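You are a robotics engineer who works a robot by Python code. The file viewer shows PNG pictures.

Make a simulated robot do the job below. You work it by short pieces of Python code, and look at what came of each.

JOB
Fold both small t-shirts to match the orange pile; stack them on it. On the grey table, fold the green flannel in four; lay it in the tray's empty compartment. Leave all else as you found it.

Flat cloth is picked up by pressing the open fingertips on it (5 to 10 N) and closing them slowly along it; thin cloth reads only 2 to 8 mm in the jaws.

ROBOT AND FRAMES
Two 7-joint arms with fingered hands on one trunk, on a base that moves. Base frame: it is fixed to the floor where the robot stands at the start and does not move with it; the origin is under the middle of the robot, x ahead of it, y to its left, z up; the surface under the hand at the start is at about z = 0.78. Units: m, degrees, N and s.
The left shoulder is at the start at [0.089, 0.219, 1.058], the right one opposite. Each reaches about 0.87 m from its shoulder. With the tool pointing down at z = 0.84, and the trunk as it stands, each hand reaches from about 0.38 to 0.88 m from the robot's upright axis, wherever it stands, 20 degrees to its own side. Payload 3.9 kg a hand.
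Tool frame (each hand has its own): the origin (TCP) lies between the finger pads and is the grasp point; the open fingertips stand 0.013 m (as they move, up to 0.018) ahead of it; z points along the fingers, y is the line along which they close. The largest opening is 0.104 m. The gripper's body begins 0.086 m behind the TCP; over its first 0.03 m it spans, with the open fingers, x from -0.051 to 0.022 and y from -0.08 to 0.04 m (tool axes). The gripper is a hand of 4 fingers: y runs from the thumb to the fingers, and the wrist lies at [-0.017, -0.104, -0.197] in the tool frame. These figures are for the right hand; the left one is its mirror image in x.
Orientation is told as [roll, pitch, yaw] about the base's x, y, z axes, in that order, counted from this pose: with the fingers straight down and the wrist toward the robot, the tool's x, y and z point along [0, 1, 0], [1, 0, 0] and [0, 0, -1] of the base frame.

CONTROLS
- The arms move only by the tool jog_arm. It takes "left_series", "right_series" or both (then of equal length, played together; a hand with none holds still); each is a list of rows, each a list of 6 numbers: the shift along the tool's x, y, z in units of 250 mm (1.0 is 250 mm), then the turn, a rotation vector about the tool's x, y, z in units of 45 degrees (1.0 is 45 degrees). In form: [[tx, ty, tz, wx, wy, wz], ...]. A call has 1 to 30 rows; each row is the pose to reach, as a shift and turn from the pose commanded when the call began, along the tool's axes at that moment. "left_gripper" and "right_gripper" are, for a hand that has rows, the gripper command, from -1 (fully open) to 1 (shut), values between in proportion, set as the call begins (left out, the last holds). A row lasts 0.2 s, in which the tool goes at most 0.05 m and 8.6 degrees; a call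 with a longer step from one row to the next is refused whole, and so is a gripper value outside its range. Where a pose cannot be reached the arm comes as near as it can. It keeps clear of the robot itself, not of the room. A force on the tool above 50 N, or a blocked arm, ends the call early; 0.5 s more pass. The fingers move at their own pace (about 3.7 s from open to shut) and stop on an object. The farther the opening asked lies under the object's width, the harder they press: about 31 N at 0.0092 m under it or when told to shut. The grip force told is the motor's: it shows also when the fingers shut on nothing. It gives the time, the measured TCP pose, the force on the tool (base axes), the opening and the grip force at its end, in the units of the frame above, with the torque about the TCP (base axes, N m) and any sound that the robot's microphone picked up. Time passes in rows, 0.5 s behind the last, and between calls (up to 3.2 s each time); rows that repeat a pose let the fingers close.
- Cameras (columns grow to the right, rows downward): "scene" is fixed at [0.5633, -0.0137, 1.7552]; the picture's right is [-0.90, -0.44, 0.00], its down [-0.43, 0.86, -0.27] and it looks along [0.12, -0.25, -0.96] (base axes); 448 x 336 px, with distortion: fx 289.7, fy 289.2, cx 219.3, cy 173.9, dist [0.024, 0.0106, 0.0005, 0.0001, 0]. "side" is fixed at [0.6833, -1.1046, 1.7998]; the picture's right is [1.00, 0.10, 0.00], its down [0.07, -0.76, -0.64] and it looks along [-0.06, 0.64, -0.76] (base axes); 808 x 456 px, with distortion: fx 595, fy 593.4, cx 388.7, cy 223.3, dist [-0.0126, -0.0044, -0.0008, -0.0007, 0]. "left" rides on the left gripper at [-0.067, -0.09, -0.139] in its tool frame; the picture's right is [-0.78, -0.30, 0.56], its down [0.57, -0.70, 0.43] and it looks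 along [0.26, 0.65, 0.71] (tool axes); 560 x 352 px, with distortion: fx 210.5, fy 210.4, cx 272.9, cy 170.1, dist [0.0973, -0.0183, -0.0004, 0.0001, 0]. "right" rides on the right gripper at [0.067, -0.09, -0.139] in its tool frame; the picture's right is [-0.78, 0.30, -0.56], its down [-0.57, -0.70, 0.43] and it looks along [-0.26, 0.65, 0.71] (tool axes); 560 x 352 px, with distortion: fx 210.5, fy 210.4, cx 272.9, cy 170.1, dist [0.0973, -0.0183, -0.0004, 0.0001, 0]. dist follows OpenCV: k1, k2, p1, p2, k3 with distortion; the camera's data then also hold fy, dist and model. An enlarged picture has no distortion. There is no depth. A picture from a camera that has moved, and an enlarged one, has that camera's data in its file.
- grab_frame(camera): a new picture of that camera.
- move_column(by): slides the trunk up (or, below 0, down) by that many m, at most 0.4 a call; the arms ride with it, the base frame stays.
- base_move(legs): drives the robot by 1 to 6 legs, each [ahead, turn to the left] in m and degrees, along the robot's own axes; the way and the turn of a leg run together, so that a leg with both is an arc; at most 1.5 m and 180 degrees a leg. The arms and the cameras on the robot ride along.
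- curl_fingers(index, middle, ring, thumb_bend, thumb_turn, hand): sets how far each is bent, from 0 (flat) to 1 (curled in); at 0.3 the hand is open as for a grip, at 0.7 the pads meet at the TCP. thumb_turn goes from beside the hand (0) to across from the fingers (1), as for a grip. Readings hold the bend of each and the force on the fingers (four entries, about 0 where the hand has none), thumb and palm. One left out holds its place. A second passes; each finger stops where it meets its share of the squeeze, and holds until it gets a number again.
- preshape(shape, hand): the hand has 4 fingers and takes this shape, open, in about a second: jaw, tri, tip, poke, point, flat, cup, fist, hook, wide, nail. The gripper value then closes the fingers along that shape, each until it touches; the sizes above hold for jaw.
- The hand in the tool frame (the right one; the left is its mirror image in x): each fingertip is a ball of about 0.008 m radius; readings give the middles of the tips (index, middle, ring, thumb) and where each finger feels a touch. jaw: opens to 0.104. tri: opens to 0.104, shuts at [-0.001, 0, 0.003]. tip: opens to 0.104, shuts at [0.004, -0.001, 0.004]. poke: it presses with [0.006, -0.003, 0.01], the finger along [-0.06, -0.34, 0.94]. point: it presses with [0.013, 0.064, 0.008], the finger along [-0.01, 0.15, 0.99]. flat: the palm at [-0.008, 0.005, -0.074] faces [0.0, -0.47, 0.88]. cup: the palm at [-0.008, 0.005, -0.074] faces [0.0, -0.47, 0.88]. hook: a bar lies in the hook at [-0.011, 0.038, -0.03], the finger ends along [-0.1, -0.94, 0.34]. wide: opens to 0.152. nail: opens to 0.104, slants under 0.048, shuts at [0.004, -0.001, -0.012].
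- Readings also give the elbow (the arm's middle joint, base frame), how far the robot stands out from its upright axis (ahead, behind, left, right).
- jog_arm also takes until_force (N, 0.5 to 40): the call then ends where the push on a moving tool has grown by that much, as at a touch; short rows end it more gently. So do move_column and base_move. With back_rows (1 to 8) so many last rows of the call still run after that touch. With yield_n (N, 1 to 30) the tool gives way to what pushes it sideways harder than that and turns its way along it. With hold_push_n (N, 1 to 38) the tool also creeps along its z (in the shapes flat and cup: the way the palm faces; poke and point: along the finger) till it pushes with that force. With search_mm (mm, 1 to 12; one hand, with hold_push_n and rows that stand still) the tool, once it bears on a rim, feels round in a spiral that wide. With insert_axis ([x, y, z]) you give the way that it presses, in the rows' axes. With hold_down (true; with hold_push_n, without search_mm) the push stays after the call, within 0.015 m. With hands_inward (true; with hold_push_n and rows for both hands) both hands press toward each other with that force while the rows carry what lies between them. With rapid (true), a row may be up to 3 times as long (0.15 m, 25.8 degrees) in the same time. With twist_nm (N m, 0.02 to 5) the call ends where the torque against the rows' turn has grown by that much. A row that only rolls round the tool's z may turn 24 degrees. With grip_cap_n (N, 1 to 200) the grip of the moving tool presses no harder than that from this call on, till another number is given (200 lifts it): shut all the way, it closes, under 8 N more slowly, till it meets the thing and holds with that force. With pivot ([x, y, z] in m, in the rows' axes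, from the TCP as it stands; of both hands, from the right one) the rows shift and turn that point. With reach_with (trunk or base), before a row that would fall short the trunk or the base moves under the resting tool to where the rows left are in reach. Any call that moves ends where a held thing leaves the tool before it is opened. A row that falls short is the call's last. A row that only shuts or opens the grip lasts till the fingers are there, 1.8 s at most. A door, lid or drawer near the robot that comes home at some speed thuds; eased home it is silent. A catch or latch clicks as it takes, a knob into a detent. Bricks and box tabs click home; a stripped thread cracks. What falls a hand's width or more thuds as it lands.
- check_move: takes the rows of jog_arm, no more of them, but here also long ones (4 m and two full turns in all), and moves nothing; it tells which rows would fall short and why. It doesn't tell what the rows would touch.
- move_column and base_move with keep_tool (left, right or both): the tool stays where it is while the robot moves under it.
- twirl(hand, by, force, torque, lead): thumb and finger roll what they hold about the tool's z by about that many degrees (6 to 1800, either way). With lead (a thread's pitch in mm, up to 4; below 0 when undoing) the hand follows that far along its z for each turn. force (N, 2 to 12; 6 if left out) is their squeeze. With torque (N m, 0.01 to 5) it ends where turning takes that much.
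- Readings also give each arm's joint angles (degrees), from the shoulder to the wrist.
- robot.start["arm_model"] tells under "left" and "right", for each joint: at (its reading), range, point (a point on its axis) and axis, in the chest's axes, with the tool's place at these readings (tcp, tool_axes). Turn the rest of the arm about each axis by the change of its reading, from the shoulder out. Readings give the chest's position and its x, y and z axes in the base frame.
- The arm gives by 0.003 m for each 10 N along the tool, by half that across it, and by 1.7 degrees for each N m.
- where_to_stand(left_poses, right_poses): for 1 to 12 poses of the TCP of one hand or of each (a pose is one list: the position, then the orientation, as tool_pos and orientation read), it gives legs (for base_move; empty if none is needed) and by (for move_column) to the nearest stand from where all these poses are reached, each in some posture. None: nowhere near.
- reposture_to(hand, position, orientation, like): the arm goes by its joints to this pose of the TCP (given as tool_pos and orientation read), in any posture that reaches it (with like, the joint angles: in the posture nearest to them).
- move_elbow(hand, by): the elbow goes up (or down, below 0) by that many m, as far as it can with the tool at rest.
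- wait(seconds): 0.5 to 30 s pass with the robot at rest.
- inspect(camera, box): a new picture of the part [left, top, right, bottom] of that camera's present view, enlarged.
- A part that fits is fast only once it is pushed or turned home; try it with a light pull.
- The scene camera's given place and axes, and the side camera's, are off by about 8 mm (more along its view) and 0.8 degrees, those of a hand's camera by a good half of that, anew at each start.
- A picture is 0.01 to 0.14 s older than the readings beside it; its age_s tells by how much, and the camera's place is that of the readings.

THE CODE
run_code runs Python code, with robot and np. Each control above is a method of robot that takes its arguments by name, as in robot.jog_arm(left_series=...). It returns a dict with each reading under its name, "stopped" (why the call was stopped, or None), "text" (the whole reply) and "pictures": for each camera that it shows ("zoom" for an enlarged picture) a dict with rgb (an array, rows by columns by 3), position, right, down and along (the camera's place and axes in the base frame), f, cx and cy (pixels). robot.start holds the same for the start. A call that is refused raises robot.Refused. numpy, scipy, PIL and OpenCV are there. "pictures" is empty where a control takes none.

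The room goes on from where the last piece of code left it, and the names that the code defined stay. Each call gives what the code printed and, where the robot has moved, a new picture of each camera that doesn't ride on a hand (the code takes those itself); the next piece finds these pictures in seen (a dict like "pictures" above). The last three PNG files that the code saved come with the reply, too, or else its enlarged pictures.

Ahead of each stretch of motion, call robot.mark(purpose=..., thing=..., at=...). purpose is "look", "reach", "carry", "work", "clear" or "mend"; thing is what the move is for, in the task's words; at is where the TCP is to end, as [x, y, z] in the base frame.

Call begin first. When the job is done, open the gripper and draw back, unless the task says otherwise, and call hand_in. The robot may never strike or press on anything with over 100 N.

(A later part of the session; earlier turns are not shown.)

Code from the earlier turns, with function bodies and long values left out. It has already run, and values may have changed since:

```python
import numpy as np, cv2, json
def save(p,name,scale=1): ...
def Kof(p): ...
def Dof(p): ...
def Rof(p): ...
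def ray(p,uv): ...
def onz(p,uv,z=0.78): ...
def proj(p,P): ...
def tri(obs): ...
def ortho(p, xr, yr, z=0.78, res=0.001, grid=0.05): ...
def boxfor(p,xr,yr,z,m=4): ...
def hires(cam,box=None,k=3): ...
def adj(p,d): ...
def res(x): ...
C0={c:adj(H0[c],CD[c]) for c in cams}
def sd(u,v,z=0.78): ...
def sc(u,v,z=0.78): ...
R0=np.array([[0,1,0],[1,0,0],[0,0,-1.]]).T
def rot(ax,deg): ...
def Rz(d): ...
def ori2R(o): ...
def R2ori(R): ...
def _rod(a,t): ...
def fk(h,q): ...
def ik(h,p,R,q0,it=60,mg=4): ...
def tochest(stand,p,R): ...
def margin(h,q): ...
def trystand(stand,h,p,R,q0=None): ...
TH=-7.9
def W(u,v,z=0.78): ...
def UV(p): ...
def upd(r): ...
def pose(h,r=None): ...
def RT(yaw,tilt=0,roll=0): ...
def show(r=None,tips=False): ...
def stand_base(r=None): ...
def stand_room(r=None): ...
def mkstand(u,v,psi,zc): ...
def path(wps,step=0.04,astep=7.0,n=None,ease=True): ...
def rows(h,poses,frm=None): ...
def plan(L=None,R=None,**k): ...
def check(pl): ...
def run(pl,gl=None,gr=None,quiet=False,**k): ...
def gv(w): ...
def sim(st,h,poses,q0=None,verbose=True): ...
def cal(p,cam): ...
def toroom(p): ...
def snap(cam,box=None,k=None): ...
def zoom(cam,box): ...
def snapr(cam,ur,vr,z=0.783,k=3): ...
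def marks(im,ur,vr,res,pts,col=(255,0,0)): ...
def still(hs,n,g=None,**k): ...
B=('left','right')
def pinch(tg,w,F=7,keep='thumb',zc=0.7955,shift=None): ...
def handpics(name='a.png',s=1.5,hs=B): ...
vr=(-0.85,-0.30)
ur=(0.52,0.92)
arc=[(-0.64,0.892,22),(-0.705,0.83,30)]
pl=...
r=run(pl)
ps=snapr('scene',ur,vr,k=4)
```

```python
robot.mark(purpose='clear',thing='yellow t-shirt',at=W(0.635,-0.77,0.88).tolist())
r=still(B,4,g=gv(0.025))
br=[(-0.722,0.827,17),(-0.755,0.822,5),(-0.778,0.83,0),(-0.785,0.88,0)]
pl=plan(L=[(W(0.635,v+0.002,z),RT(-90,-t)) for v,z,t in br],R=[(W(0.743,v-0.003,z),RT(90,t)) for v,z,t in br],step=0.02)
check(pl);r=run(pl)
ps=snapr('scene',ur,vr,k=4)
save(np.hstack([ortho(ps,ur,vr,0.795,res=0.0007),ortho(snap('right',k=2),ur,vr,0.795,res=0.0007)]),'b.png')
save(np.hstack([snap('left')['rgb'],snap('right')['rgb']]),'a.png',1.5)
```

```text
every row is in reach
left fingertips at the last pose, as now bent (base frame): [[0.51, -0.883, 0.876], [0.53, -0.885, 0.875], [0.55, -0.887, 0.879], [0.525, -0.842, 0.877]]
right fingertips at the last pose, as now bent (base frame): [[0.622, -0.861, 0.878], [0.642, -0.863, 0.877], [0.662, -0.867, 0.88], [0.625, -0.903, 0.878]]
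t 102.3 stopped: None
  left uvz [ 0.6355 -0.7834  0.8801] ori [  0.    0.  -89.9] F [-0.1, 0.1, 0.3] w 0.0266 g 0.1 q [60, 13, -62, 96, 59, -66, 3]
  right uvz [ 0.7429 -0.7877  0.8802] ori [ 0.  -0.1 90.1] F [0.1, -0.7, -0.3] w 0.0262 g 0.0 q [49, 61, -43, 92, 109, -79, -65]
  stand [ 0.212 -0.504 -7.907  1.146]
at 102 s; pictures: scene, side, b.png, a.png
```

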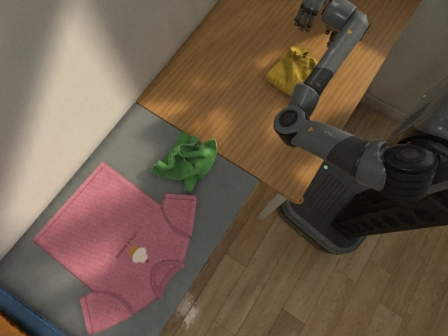

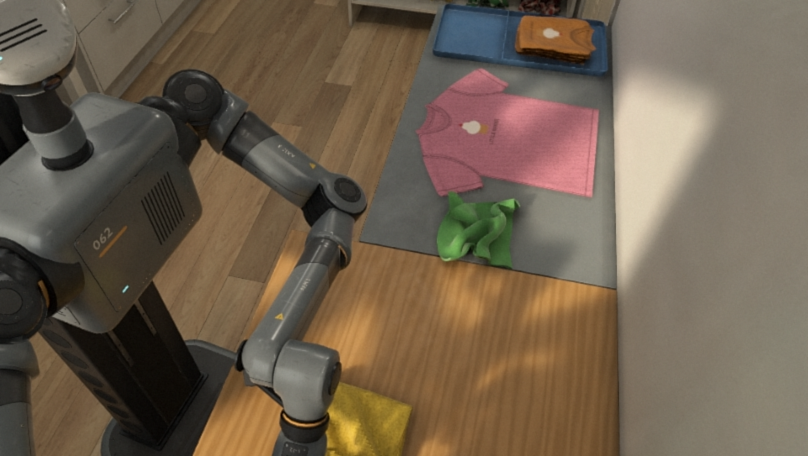

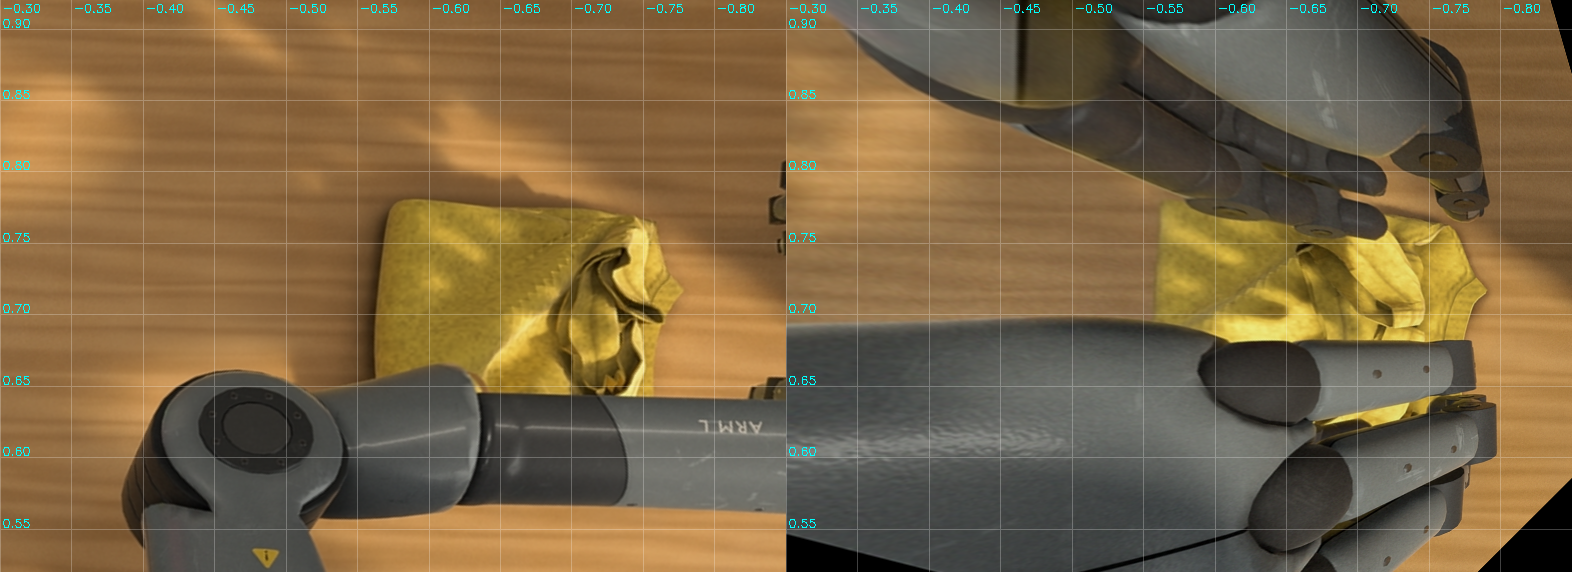

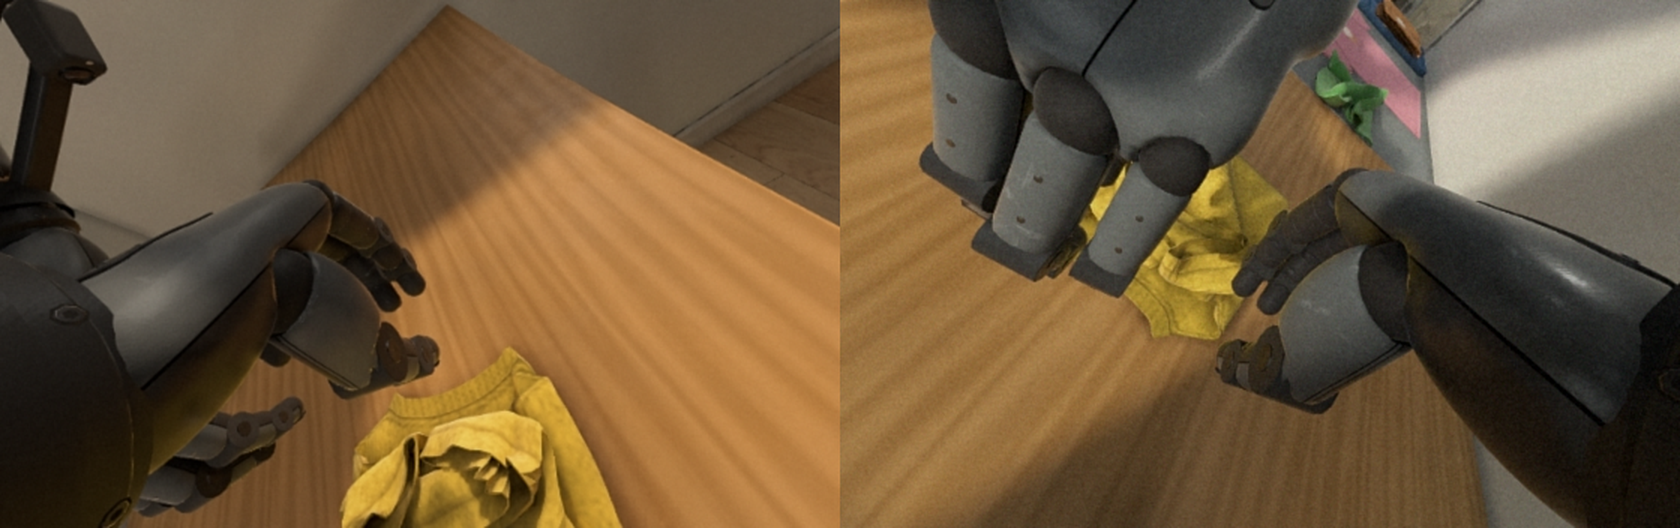

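```python
robot.mark(purpose='work',thing='yellow t-shirt',at=W(0.68,-0.775,0.82).tolist())
pl=plan(L=[(W(0.65,-0.62,0.905),RT(-72)),(W(0.71,-0.47,0.90),RT(-45)),(W(0.76,-0.42,0.89),RT(-25))],
        R=[(W(0.74,-0.73,0.885),RT(90)),(W(0.695,-0.655,0.865),RT(90)),(W(0.678,-0.65,0.832),RT(90))])
check(pl);r=run(pl)
save(zoom('scene',[250,35,340,110]),'a.png',2)
save(zoom('right',[130,110,400,340]),'b.png',1.5)
```

```text
every row is in reach
left fingertips at the last pose, as now bent (base frame): [[0.707, -0.539, 0.885], [0.718, -0.522, 0.885], [0.728, -0.504, 0.889], [0.677, -0.508, 0.886]]
right fingertips at the last pose, as now bent (base frame): [[0.576, -0.716, 0.829], [0.596, -0.718, 0.828], [0.616, -0.721, 0.831], [0.58, -0.758, 0.829]]
t 105.6 stopped: None
  left uvz [ 0.7595 -0.4192  0.8894] ori [ -0.3   0.2 -25. ] F [-0.2, 0.2, 0.3] w 0.0266 g 0.1 q [24, 58, -35, 129, 39, -74, 43]
  right uvz [ 0.6783 -0.65    0.832 ] ori [-0.2 -0.3 90.1] F [0.4, -0.4, 0.0] w 0.0262 g 0.1 q [44, 58, -51, 113, 95, -64, -45]
  stand [ 0.212 -0.505 -7.907  1.145]
at 106 s; pictures: scene, side, a.png, b.png
```

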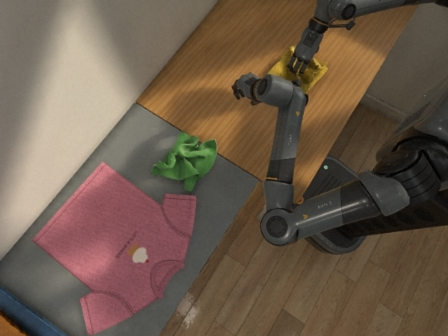

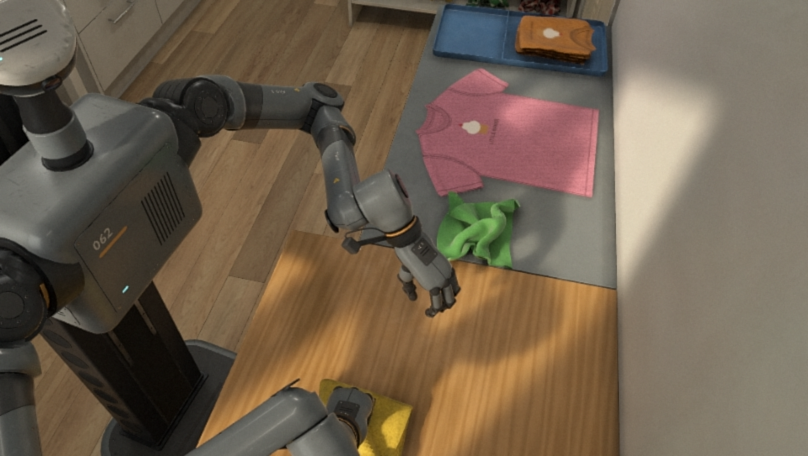

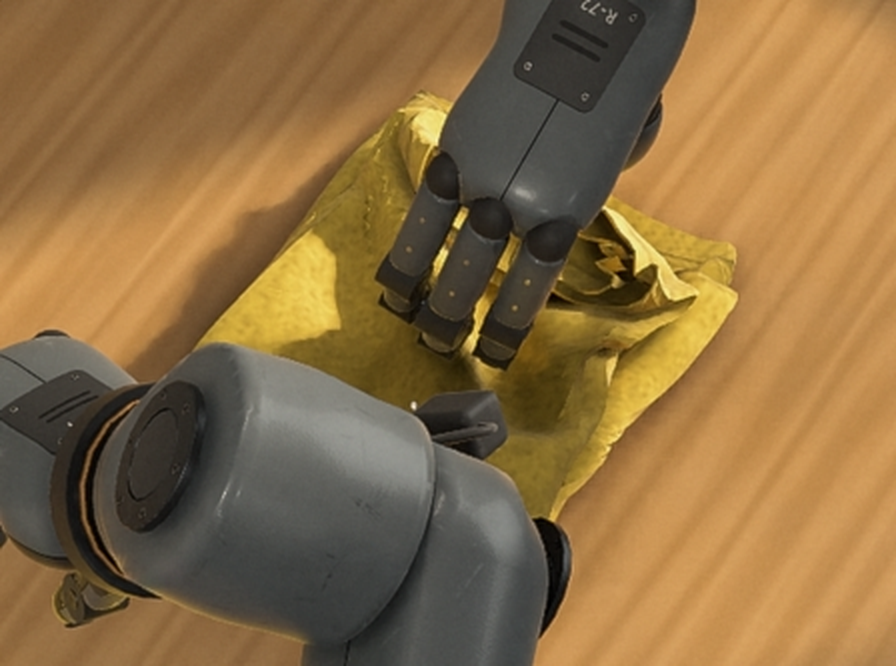

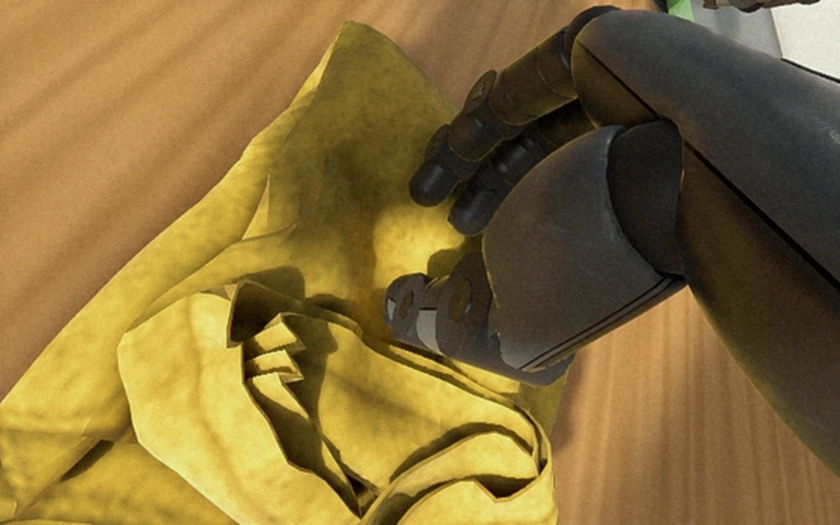

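```python
pl=plan(R=[(W(0.676,-0.668,0.822),RT(90)),(W(0.672,-0.73,0.819),RT(90)),(W(0.672,-0.775,0.82),RT(90)),(W(0.675,-0.79,0.84),RT(90)),(W(0.685,-0.76,0.885),RT(90))],step=0.02)
r=run(pl)
save(zoom('scene',[250,35,340,110]),'a.png',2)
save(zoom('right',[100,60,400,340]),'b.png',1.5)
ps=snapr('scene',ur,vr,k=4)
save(np.hstack([ortho(ps,ur,vr,0.795,res=0.0007),ortho(snap('left',k=2),ur,vr,0.795,res=0.0007)]),'c.png')
```

```text
t 108.6 stopped: None
  left uvz [ 0.7596 -0.419   0.8893] ori [ -0.2   0.2 -25. ] F [-0.3, 0.1, 0.2] w 0.0266 g 0.1 q [24, 58, -35, 129, 38, -73, 43]
  right uvz [ 0.6853 -0.7598  0.8859] ori [-0.   0.7 90.1] F [0.3, -0.7, -0.3] w 0.0262 g 0.0 q [43, 70, -41, 109, 110, -73, -58]
  stand [ 0.212 -0.504 -7.901  1.147]
at 109 s; pictures: scene, side, a.png, b.png, c.png
```

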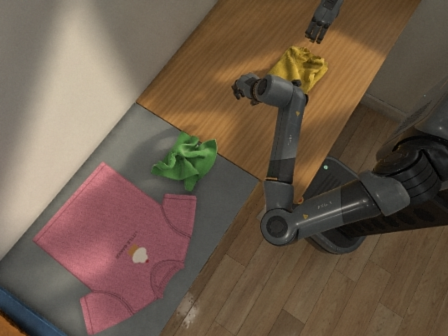

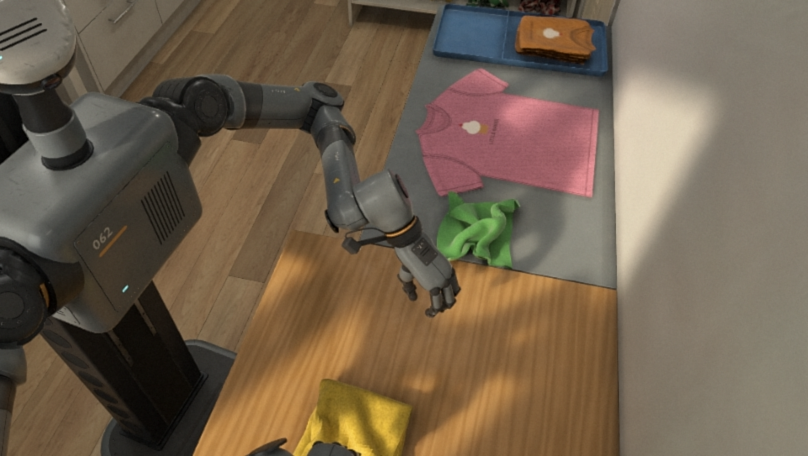

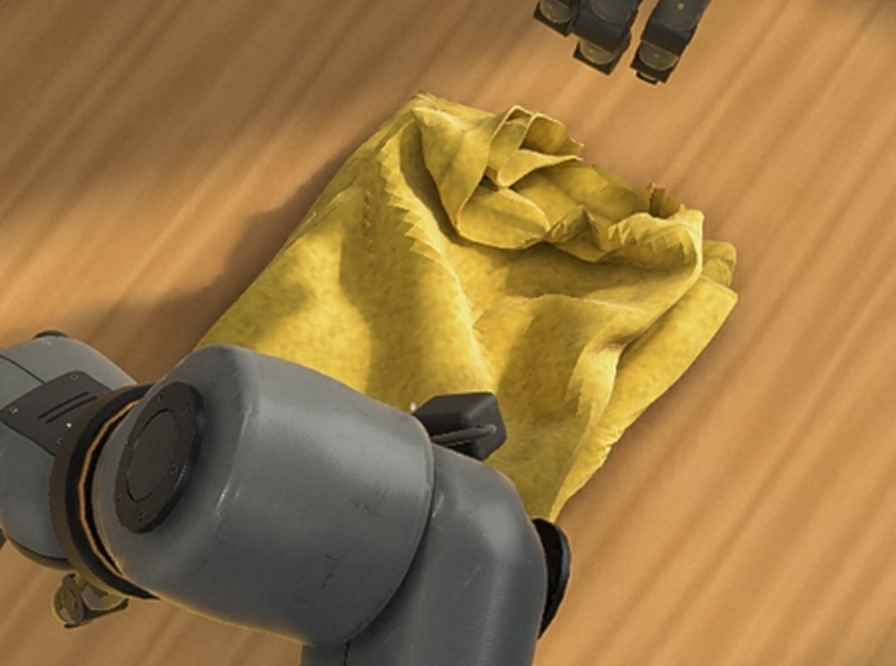

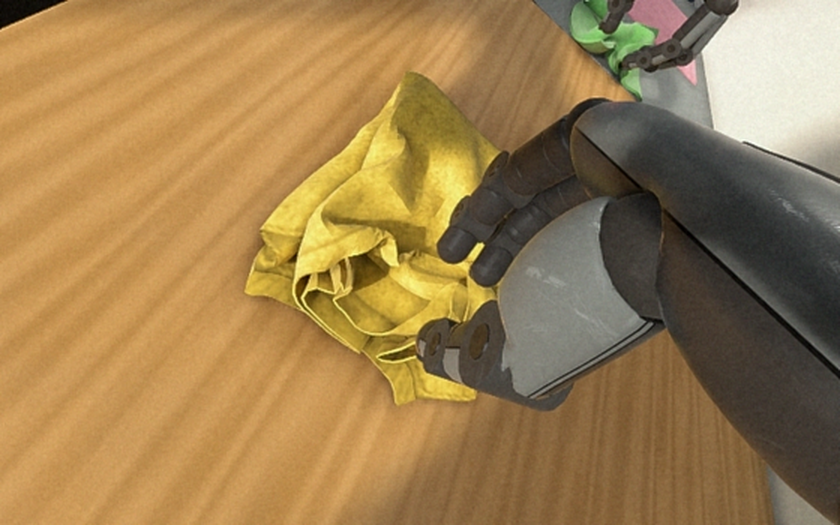

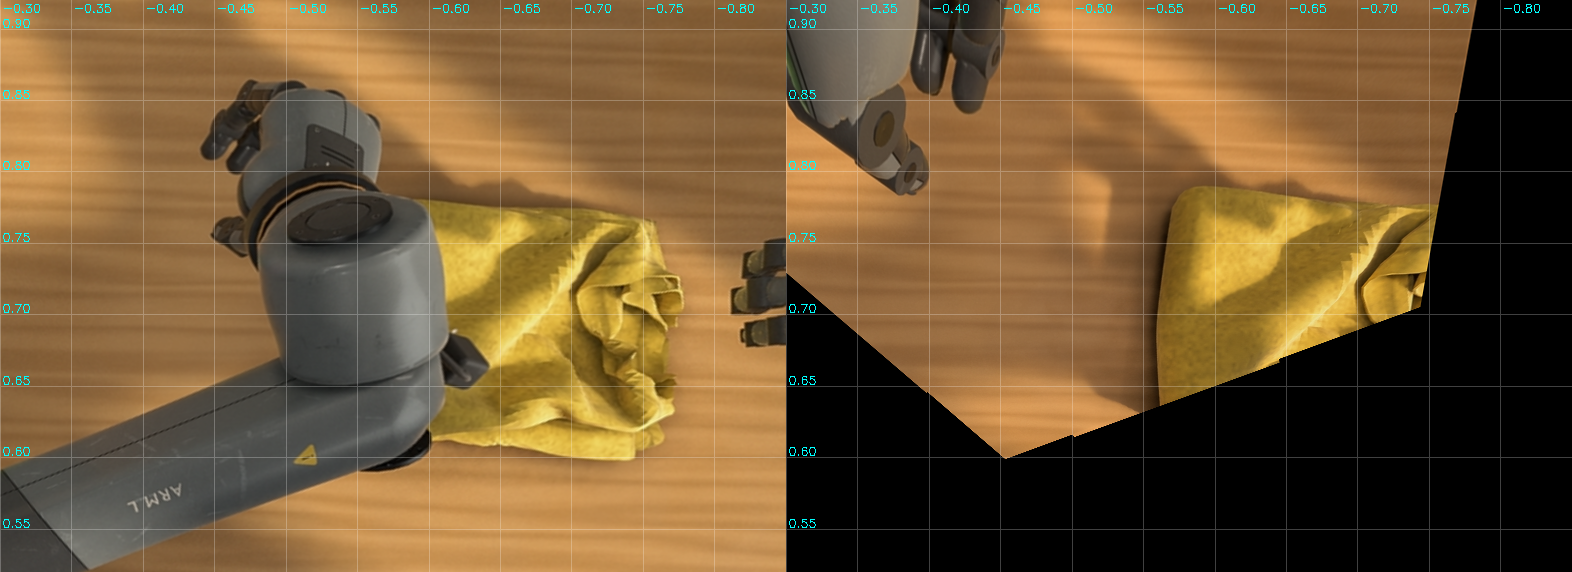

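```python
for st_ in[(0.212,-0.504,-8,1.146),(0.212,-0.504,-8,1.25),(0.212,-0.504,15,1.2),(0.212,-0.504,35,1.2),(0.12,-0.49,-8,1.2)]:
    st=mkstand(*st_);print(st_)
    for yw in(30,45,60):
        sim(st,'left',[(W(0.635,-0.58,0.8),RT(yw))])
    sim(st,'right',[(W(0.76,-0.585,0.8),RT(110))])
```

```text
(0.212, -0.504, -8, 1.146)
   left [ 0.64 -0.58  0.8 ] [   1  -12  -50  101  -45 -105   75] err 0.0 0.0 m 10 elb [ 0.33 -0.38  0.87]
   left [ 0.64 -0.58  0.8 ] [   3  -17  -47   94  -49 -111   86] err 0.0 0.0 m 4 elb [ 0.33 -0.4   0.88]
   left [ 0.64 -0.58  0.8 ] [   5  -19  -43   87  -52 -111   97] err 0.032 5.1 m 4 elb [ 0.34 -0.41  0.88]
   right [ 0.76 -0.59  0.8 ] [ 59  31 -57  77 100 -77 -71] err 0.0 0.0 m 38 elb [ 0.51 -0.85  1.04]
(0.212, -0.504, -8, 1.25)
   left [ 0.64 -0.58  0.8 ] [  2  -4 -54  90 -38 -95  89] err 0.0 0.0 m 19 elb [ 0.34 -0.34  0.96]
   left [ 0.64 -0.58  0.8 ] [   4  -10  -51   83  -40 -102  100] err 0.0 0.0 m 13 elb [ 0.34 -0.37  0.97]
   left [ 0.64 -0.58  0.8 ] [   7  -15  -47   76  -39 -108  112] err 0.0 0.0 m 7 elb [ 0.35 -0.4   0.98]
   right [ 0.76 -0.59  0.8 ] [ 53  21 -57  60  94 -73 -83] err 0.0 0.0 m 42 elb [ 0.5  -0.81  1.1 ]
(0.212, -0.504, 15, 1.2)
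   left [ 0.64 -0.58  0.8 ] [  28   -9  -76   83  -13 -101   95] err 0.0 0.0 m 14 elb [ 0.37 -0.32  0.95]
   left [ 0.64 -0.58  0.8 ] [  28  -15  -74   75  -13 -108  107] err 0.0 0.0 m 7 elb [ 0.37 -0.35  0.96]
   left [ 0.64 -0.58  0.8 ] [  32  -19  -73   68   -7 -111  121] err 0.011 2.6 m 4 elb [ 0.38 -0.36  0.97]
   right [ 0.76 -0.59  0.8 ] [ 30  59 -41  97  99 -68 -69] err 0.0 0.0 m 47 elb [ 0.54 -0.88  1.08]
(0.212, -0.504, 35, 1.2)
   left [ 0.64 -0.58  0.8 ] [ 51 -19 -95  73  13 -93 105] err 0.027 2.2 m 4 elb [ 0.37 -0.3   1.02]
   left [ 0.64 -0.58  0.8 ] [  54  -19  -95   67   20 -100  119] err 0.09 7.4 m 4 elb [ 0.38 -0.3   1.03]
   left [ 0.64 -0.58  0.8 ] [  59  -19  -96   62   32 -106  134] err 0.143 12.0 m 4 elb [ 0.4  -0.29  1.04]
   right [ 0.76 -0.59  0.8 ] [-12  76  -8 108 106 -60 -72] err 0.0 0.0 m 36 elb [ 0.55 -0.88  1.12]
(0.12, -0.49, -8, 1.2)
   left [ 0.64 -0.58  0.8 ] [  25    1  -52   84  -17 -101   92] err 0.0 0.0 m 14 elb [ 0.35 -0.33  0.94]
   left [ 0.64 -0.58  0.8 ] [  26   -7  -47   76  -22 -106  101] err 0.0 0.0 m 9 elb [ 0.35 -0.36  0.95]
   left [ 0.64 -0.58  0.8 ] [  29  -13  -42   67  -23 -111  112] err 0.002 0.6 m 4 elb [ 0.35 -0.39  0.96]
   right [ 0.76 -0.59  0.8 ] [ 69   6 -47  23  91 -82 -98] err 0.023 1.6 m 21 elb [ 0.45 -0.71  1.11]
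at 109 s; pictures: none, as the robot has not moved
```

```python
robot.mark(purpose='reach',thing='yellow t-shirt',at=W(0.685,-0.657,0.803).tolist())
pl=plan(R=[(W(0.685,-0.68,0.875),RT(90)),(W(0.685,-0.657,0.85),RT(90))],step=0.012)
r=run(pl,gr=-1.0,quiet=True)
pl=plan(R=[(W(0.685,-0.657,0.806),RT(90))],n=6);pl['right']+=[pl['right'][-1]]*3
r=run(pl,hold_push_n=4)
save(zoom('right',[100,60,400,340]),'b.png',1.5)
```

```text
t 113.7 stopped: None
  left uvz [ 0.7593 -0.4191  0.8894] ori [ -0.2   0.2 -25. ] F [-0.3, 0.0, 0.3] w 0.0266 g 0.0 q [24, 58, -35, 129, 38, -73, 43]
  right uvz [ 0.6856 -0.6568  0.7971] ori [-0.2 -0.4 90.2] F [0.1, -0.7, 3.6] w 0.0942 g 0.1 q [42, 55, -53, 108, 94, -62, -50]
  stand [ 0.212 -0.505 -7.907  1.147]
at 114 s; pictures: scene, side, b.png
```

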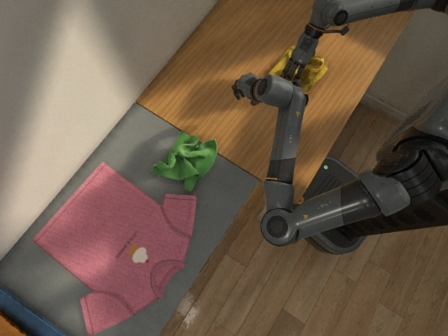

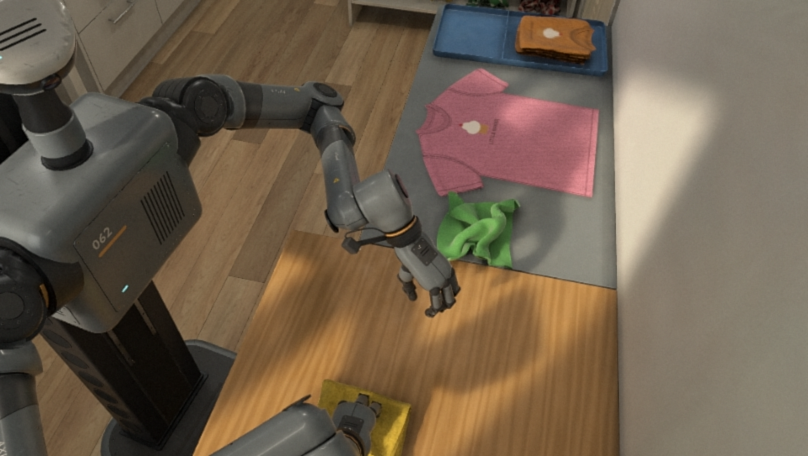

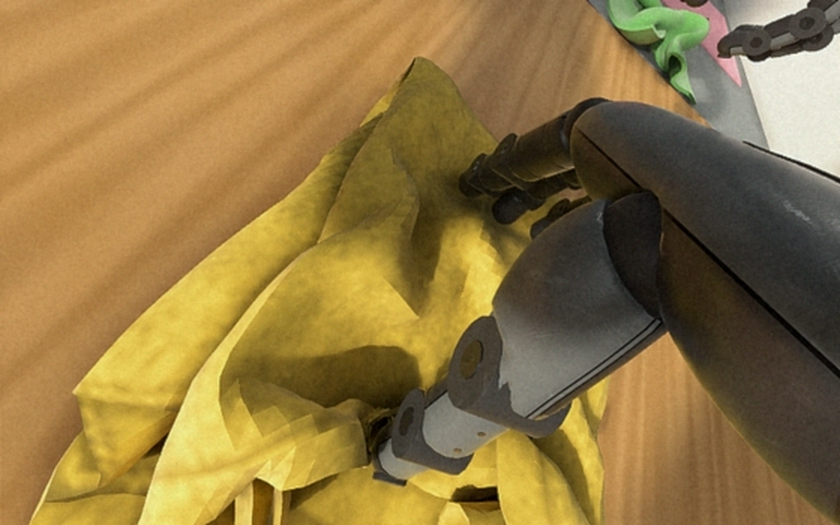

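```python
robot.mark(purpose='work',thing='yellow t-shirt',at=W(0.71,-0.62,0.797).tolist())
p,R=pose('right')
pl=plan(R=[(W(0.71,-0.62,p[2]),Rz(-90)@R)],n=16)
check(pl);r=run(pl,hold_push_n=3.5)
ur=(0.52,0.92);vr=(-0.82,-0.42)
ps=snapr('scene',ur,vr,k=4)
save(np.hstack([ortho(ps,ur,vr,0.795,res=0.0007),ortho(snap('left',k=2),ur,vr,0.795,res=0.0007)]),'c.png')
save(np.hstack([snap('left')['rgb'],snap('right')['rgb']]),'a.png',1.5)
```

```text
every row is in reach
right fingertips at the last pose, as now bent (base frame): [[0.678, -0.707, 0.794], [0.676, -0.73, 0.792], [0.673, -0.754, 0.795], [0.558, -0.703, 0.795]]
t 117.6 stopped: None
  left uvz [ 0.7591 -0.4189  0.8896] ori [ -0.2   0.2 -25. ] F [-0.2, 0.1, 0.3] w 0.0266 g 0.0 q [24, 58, -35, 129, 38, -73, 43]
  right uvz [ 0.7094 -0.6191  0.8006] ori [-0.3 -0.5  0.3] F [-0.3, -0.6, 3.6] w 0.0895 g 0.1 q [26, 36, -56, 118, 10, -80, 61]
  stand [ 0.211 -0.504 -7.907  1.147]
at 119 s; pictures: scene, side, c.png, a.png
```

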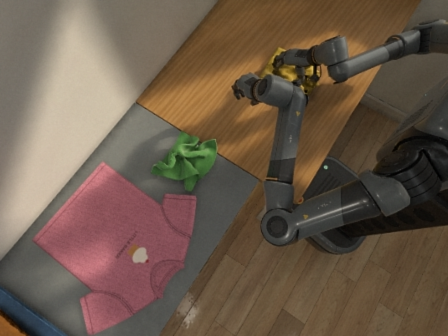

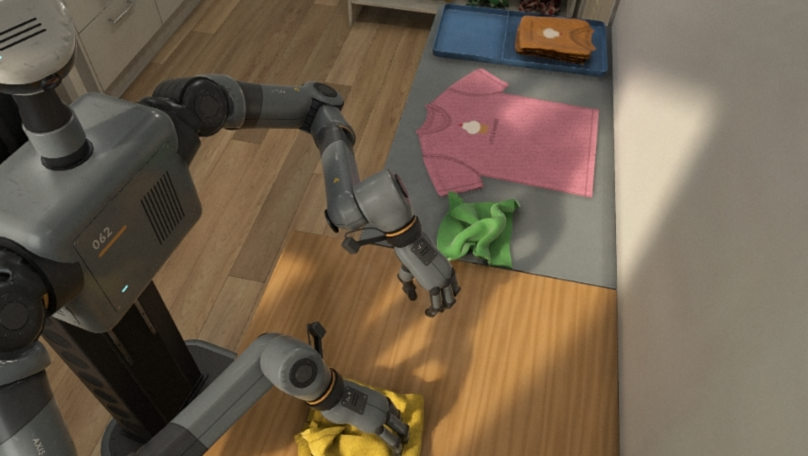

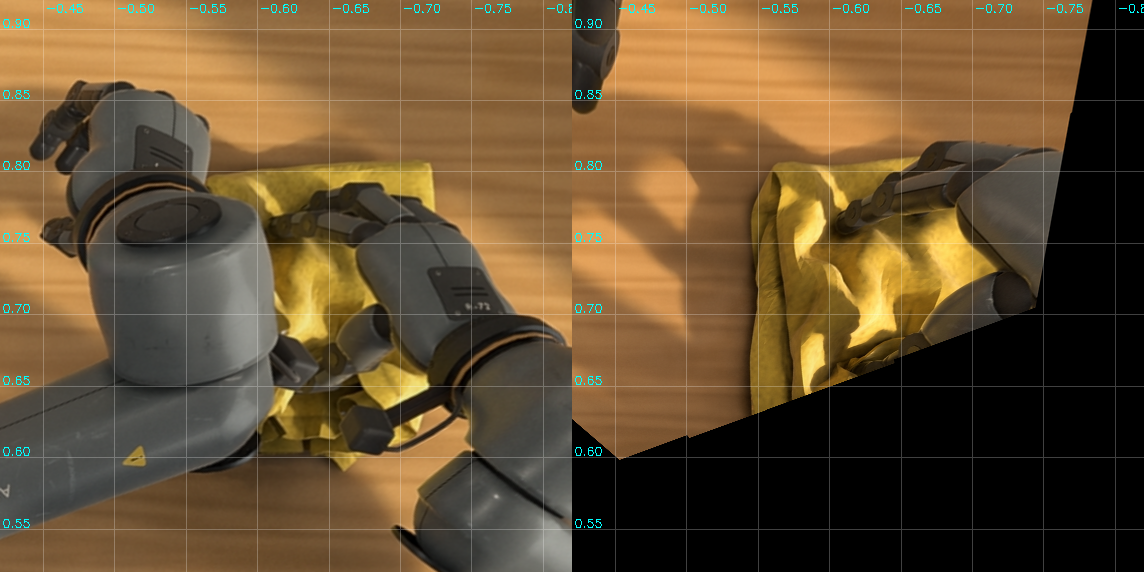

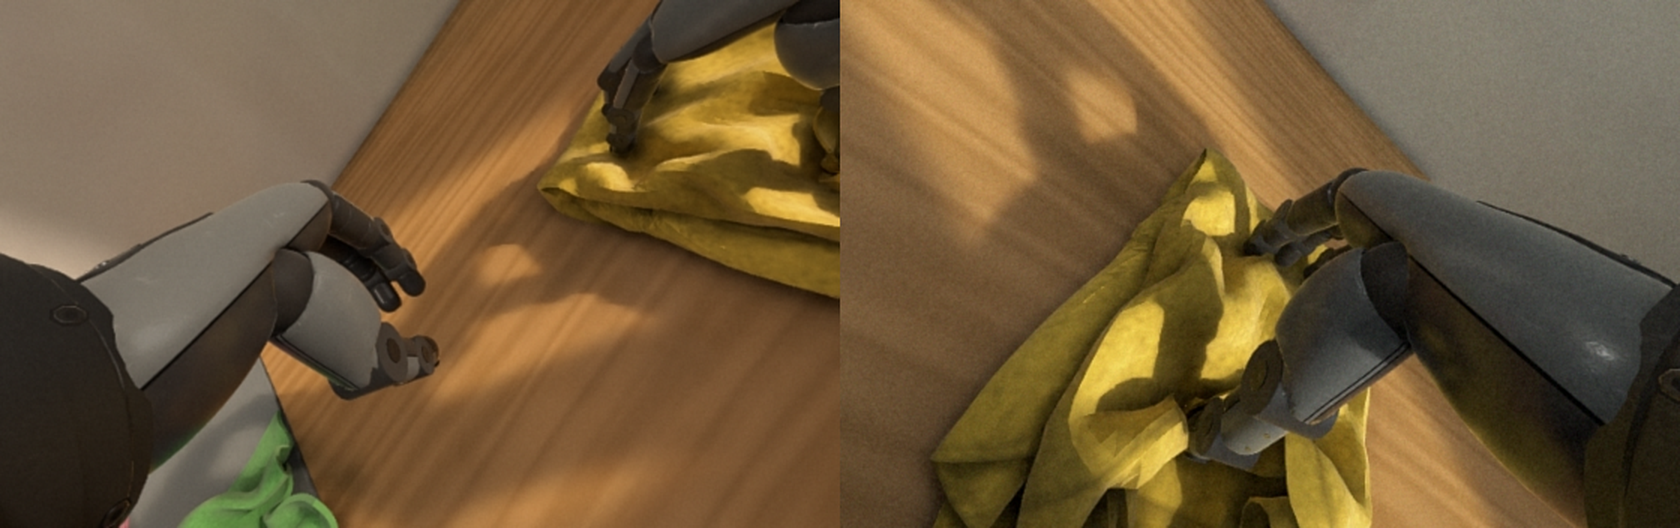

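```python
robot.mark(purpose='reach',thing='yellow t-shirt',at=W(0.789,-0.697,0.797).tolist())
pl=plan(R=[(W(0.712,-0.622,0.845),RT(0))],n=3,ease=False);r=run(pl,quiet=True)
RL=RT(-17,0,-6);RRr=RT(17,0,6)
pl=plan(L=[(W(0.78,-0.52,0.875),RT(-20,0,-4)),(W(0.789,-0.579,0.835),RL)],R=[(W(0.765,-0.685,0.86),RT(12,0,4)),(W(0.789,-0.697,0.835),RRr)],step=0.022)
check(pl);r=run(pl,gl=gv(0.04),gr=gv(0.04))
save(np.hstack([ortho(snap(c,k=2),ur,vr,0.795,res=0.0007) for c in('left','right')]+[ortho(snapr('side',ur,vr),ur,vr,0.795,res=0.0007)]),'c.png')
save(np.hstack([snap('left')['rgb'],snap('right')['rgb']]),'a.png',1.5)
```

```text
every row is in reach
left fingertips at the last pose, as now bent (base frame): [[0.717, -0.699, 0.832], [0.725, -0.681, 0.83], [0.733, -0.662, 0.831], [0.683, -0.673, 0.832]]
right fingertips at the last pose, as now bent (base frame): [[0.742, -0.778, 0.833], [0.746, -0.8, 0.83], [0.749, -0.824, 0.831], [0.626, -0.808, 0.834]]
t 123.7 stopped: None
  left uvz [ 0.7894 -0.5789  0.8349] ori [ -6.   -0.2 -17.1] F [-0.2, 0.3, 0.1] w 0.0396 g 0.0 q [38, 31, -52, 106, 22, -75, 60]
  right uvz [ 0.788  -0.6971  0.8349] ori [ 6.1  0.  16.6] F [-0.1, -0.4, -0.4] w 0.0394 g 0.0 q [32, 45, -40, 108, 43, -64, 30]
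  stand [ 0.212 -0.505 -7.901  1.145]
at 124 s; pictures: scene, side, c.png, a.png
```

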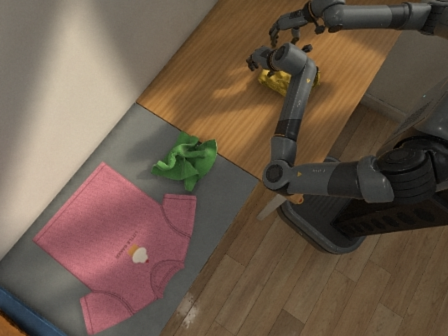

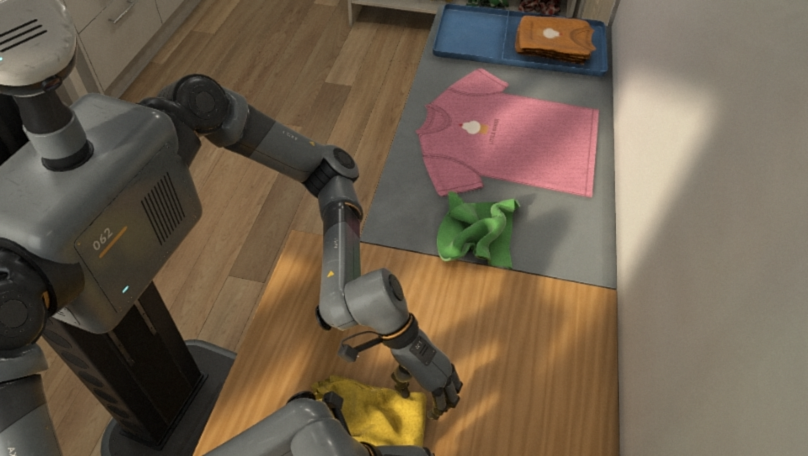

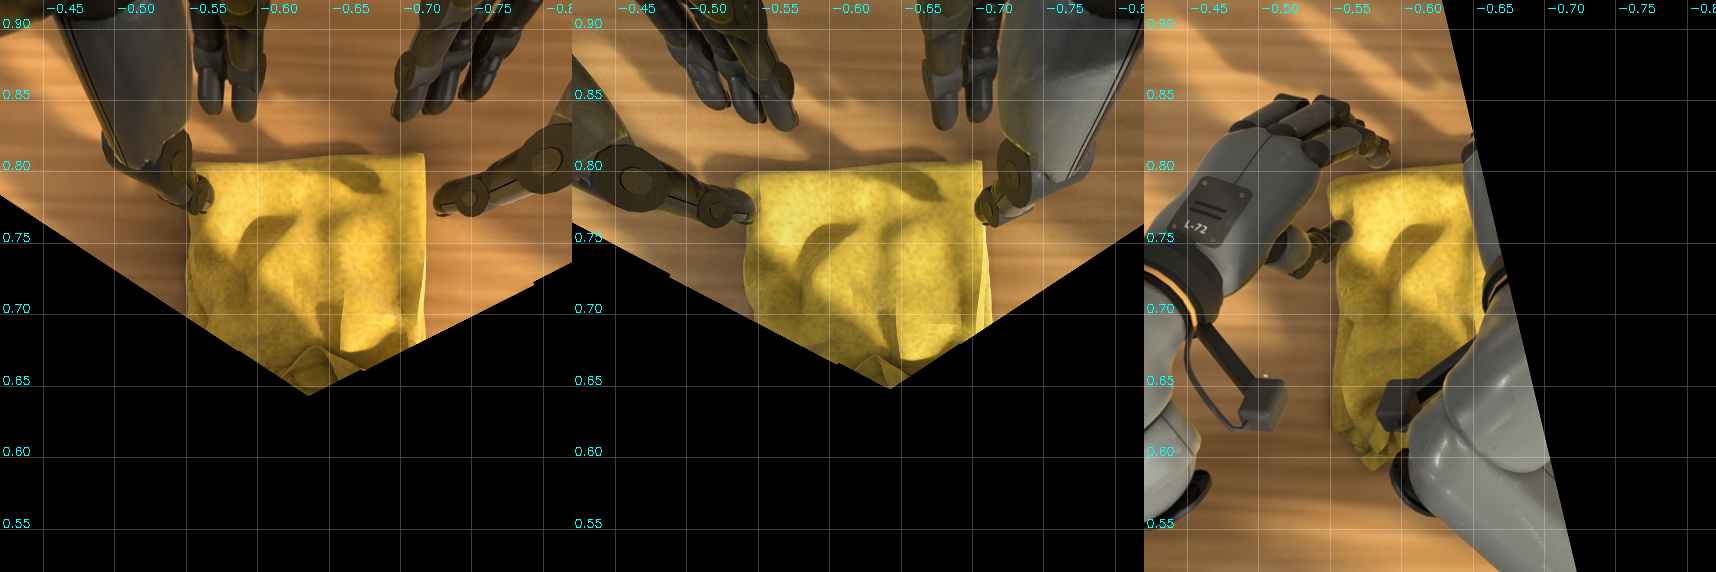

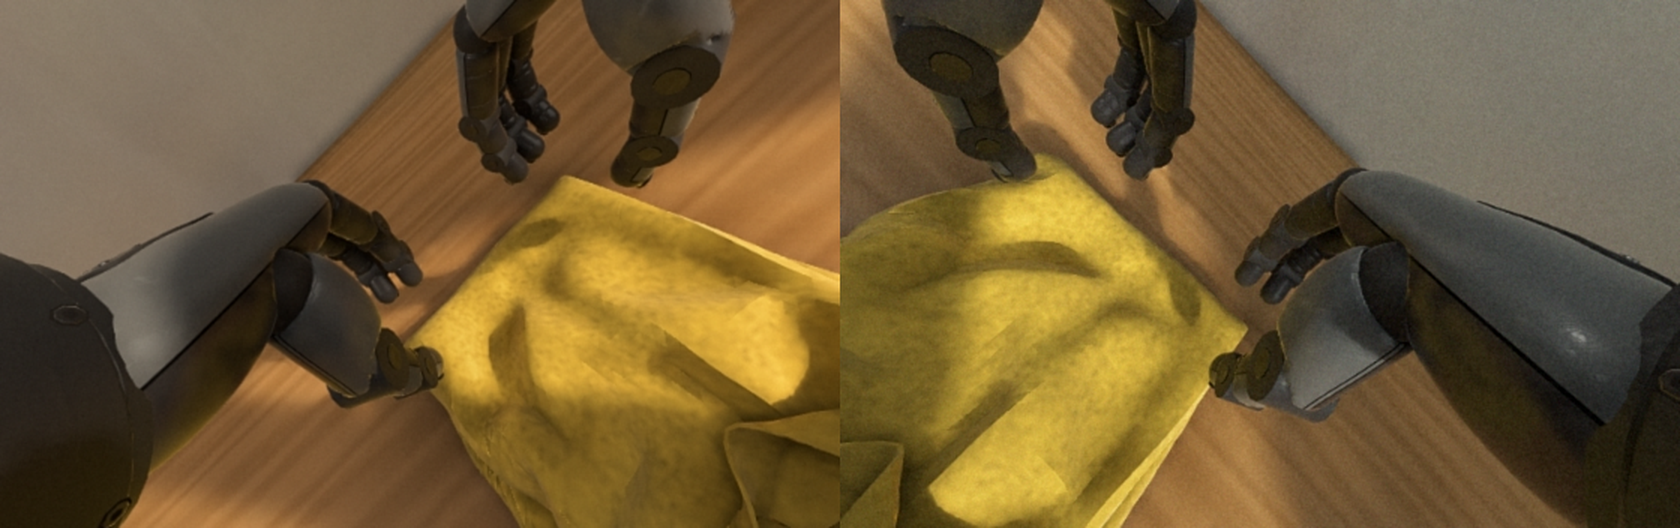

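```python
pl=plan(L=[(W(0.788,-0.578,0.81),RL)],R=[(W(0.789,-0.686,0.81),RRr)],n=3,ease=False);r=run(pl,quiet=True)
r=pinch({'left':(0.788,-0.578,RL),'right':(0.789,-0.686,RRr)},0.04,keep=None,zc=0.798);show(r,True)
save(np.hstack([snap('left')['rgb'],snap('right')['rgb']]),'a.png',1.5)
```

```text
t 126.5 stopped: None
  left uvz [ 0.7877 -0.5785  0.7995] ori [ -5.9   0.2 -16.8] F [1.1, 1.0, 6.8] w 0.0403 g 0.0 q [36, 30, -54, 102, 19, -71, 60]
  right uvz [ 0.7889 -0.6849  0.7965] ori [ 5.9  0.  17.2] F [-0.3, -1.3, 7.1] w 0.0407 g 0.1 q [30, 42, -43, 104, 39, -60, 30]
  stand [ 0.21  -0.504 -7.907  1.145]
t 130.8 stopped: None
  left uvz [ 0.7868 -0.5791  0.7994] ori [ -6.    0.  -16.8] F [-0.5, -0.4, 6.6] w 0.0 g 15.0 q [36, 30, -54, 102, 19, -71, 60]
  right uvz [ 0.7886 -0.6836  0.7978] ori [ 6.  -0.3 17.1] F [0.0, 0.7, 7.4] w 0.0 g 14.7 q [30, 41, -43, 104, 39, -60, 30]
  stand [ 0.21  -0.504 -7.907  1.145]
t 130.8 stopped: None
  left uvz [ 0.7868 -0.5791  0.7994] ori [ -6.    0.  -16.8] F [-0.5, -0.4, 6.6] w 0.0 g 15.0 q [36, 30, -54, 102, 19, -71, 60]
     tips [[-0.0068, 0.0016, 0.0042], [0.0111, 0.0015, 0.0039], [0.0281, 0.0004, 0.0014], [-0.0003, -0.0181, 0.003]] [0.0, 0.0, 0.1, 0.0, 0.1, 0.0]
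  right uvz [ 0.7886 -0.6836  0.7978] ori [ 6.  -0.3 17.1] F [0.0, 0.7, 7.4] w 0.0 g 14.7 q [30, 41, -43, 104, 39, -60, 30]
     tips [[0.0074, 0.0018, 0.0042], [-0.0105, 0.0017, 0.0059], [-0.0288, -0.0006, -0.0004], [-0.0011, -0.019, 0.0024]] [0.0, 0.0, 0.1, 0.0, 0.1, 0.0]
  stand [ 0.21  -0.504 -7.907  1.145]
at 131 s; pictures: scene, side, a.png
```

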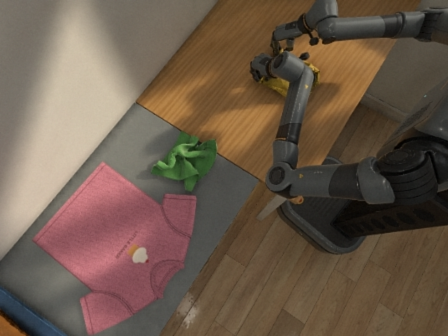

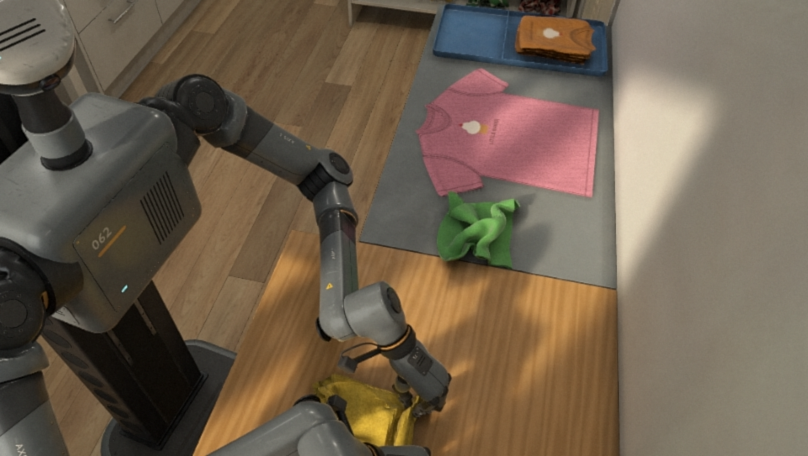

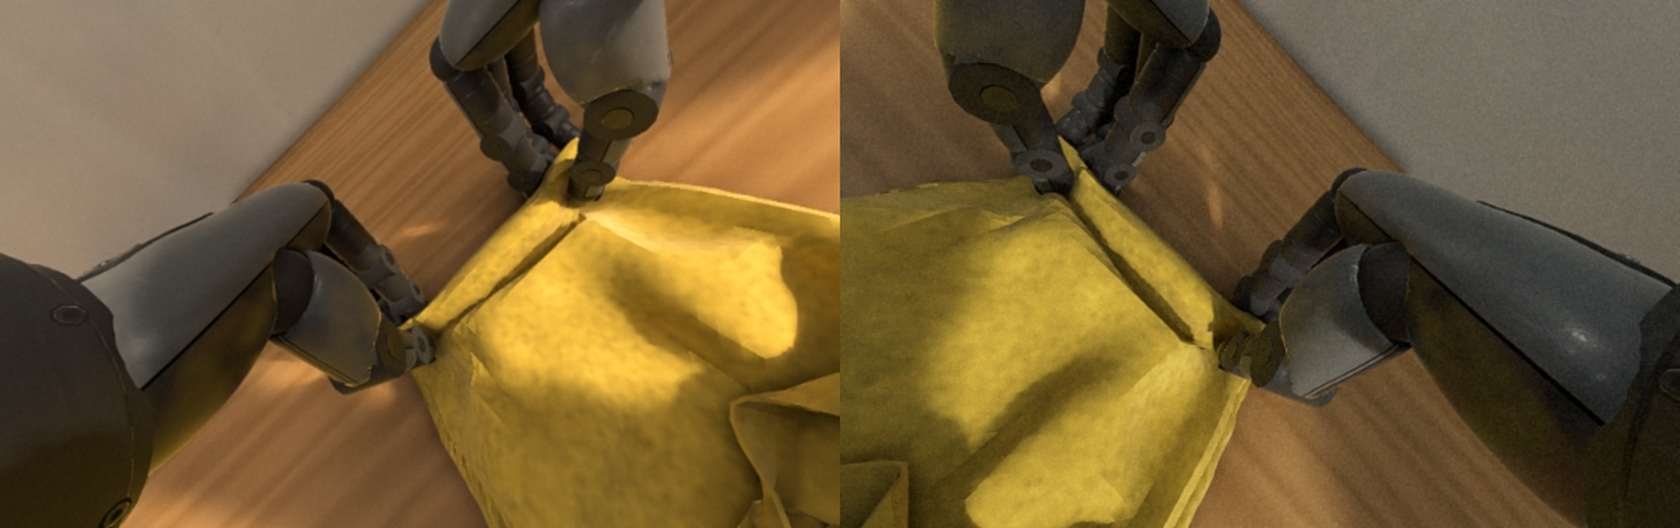

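```python
def pair(u,v,z,yaw=0,tilt=0,sep=0.108,dy=17,roll=6):
    Rp=Rz(yaw+TH)@rot([0,1,0],-tilt);c=W(u,v,z);d=Rp@np.array([0,sep/2,0])
    return (c+d,Rp@Rz(-dy)@rot([1,0,0],-roll)@R0),(c-d,Rp@Rz(dy)@rot([1,0,0],roll)@R0)
def pairplan(wp,**k):
    ps=[pair(**w) if isinstance(w,dict) else pair(*w) for w in wp];return plan(L=[p[0] for p in ps],R=[p[1] for p in ps],**k)
robot.mark(purpose='carry',thing='yellow t-shirt',at=W(0.74,-0.58,1.08).tolist())
pl=pairplan([(0.782,-0.631,0.85,0,0),(0.755,-0.625,0.95,-2,5),(0.745,-0.60,1.03,-5,12),(0.75,-0.58,1.08,-8,15)],step=0.028)
check(pl);r=run(pl)
save(np.hstack([snap('left')['rgb'],snap('right')['rgb']]),'a.png',1.5)
save(zoom('side',[280,230,560,456]),'b.png',1.3)
pu=(0.56,1.16);pv=(0.42,0.84)
pp=toroom(C0['side'])
save(np.hstack([ortho(pp,pu,pv,z_,res=0.0007) for z_ in(0.783,0.82)]),'c.png')
```

```text
every row is in reach
left fingertips at the last pose, as now bent (base frame): [[0.677, -0.634, 1.072], [0.688, -0.619, 1.072], [0.696, -0.603, 1.074], [0.665, -0.617, 1.068]]
right fingertips at the last pose, as now bent (base frame): [[0.651, -0.724, 1.072], [0.652, -0.742, 1.07], [0.65, -0.76, 1.074], [0.631, -0.733, 1.067]]
t 133.8 stopped: None
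  left uvz [ 0.76   -0.5271  1.076 ] ori [ -1.6 -14.2 -25.4] F [-0.6, -1.5, 0.0] w 0.0 g 15.3 q [47, 42, -32, 131, 36, -92, 50]
  right uvz [ 0.7435 -0.6347  1.0753] ori [  1.4 -14.4   9.2] F [0.8, 1.0, -0.7] w 0.0 g 14.9 q [47, 45, -33, 132, 37, -91, 52]
  stand [ 0.212 -0.504 -7.901  1.146]
at 135 s; pictures: scene, side, a.png, b.png, c.png
```

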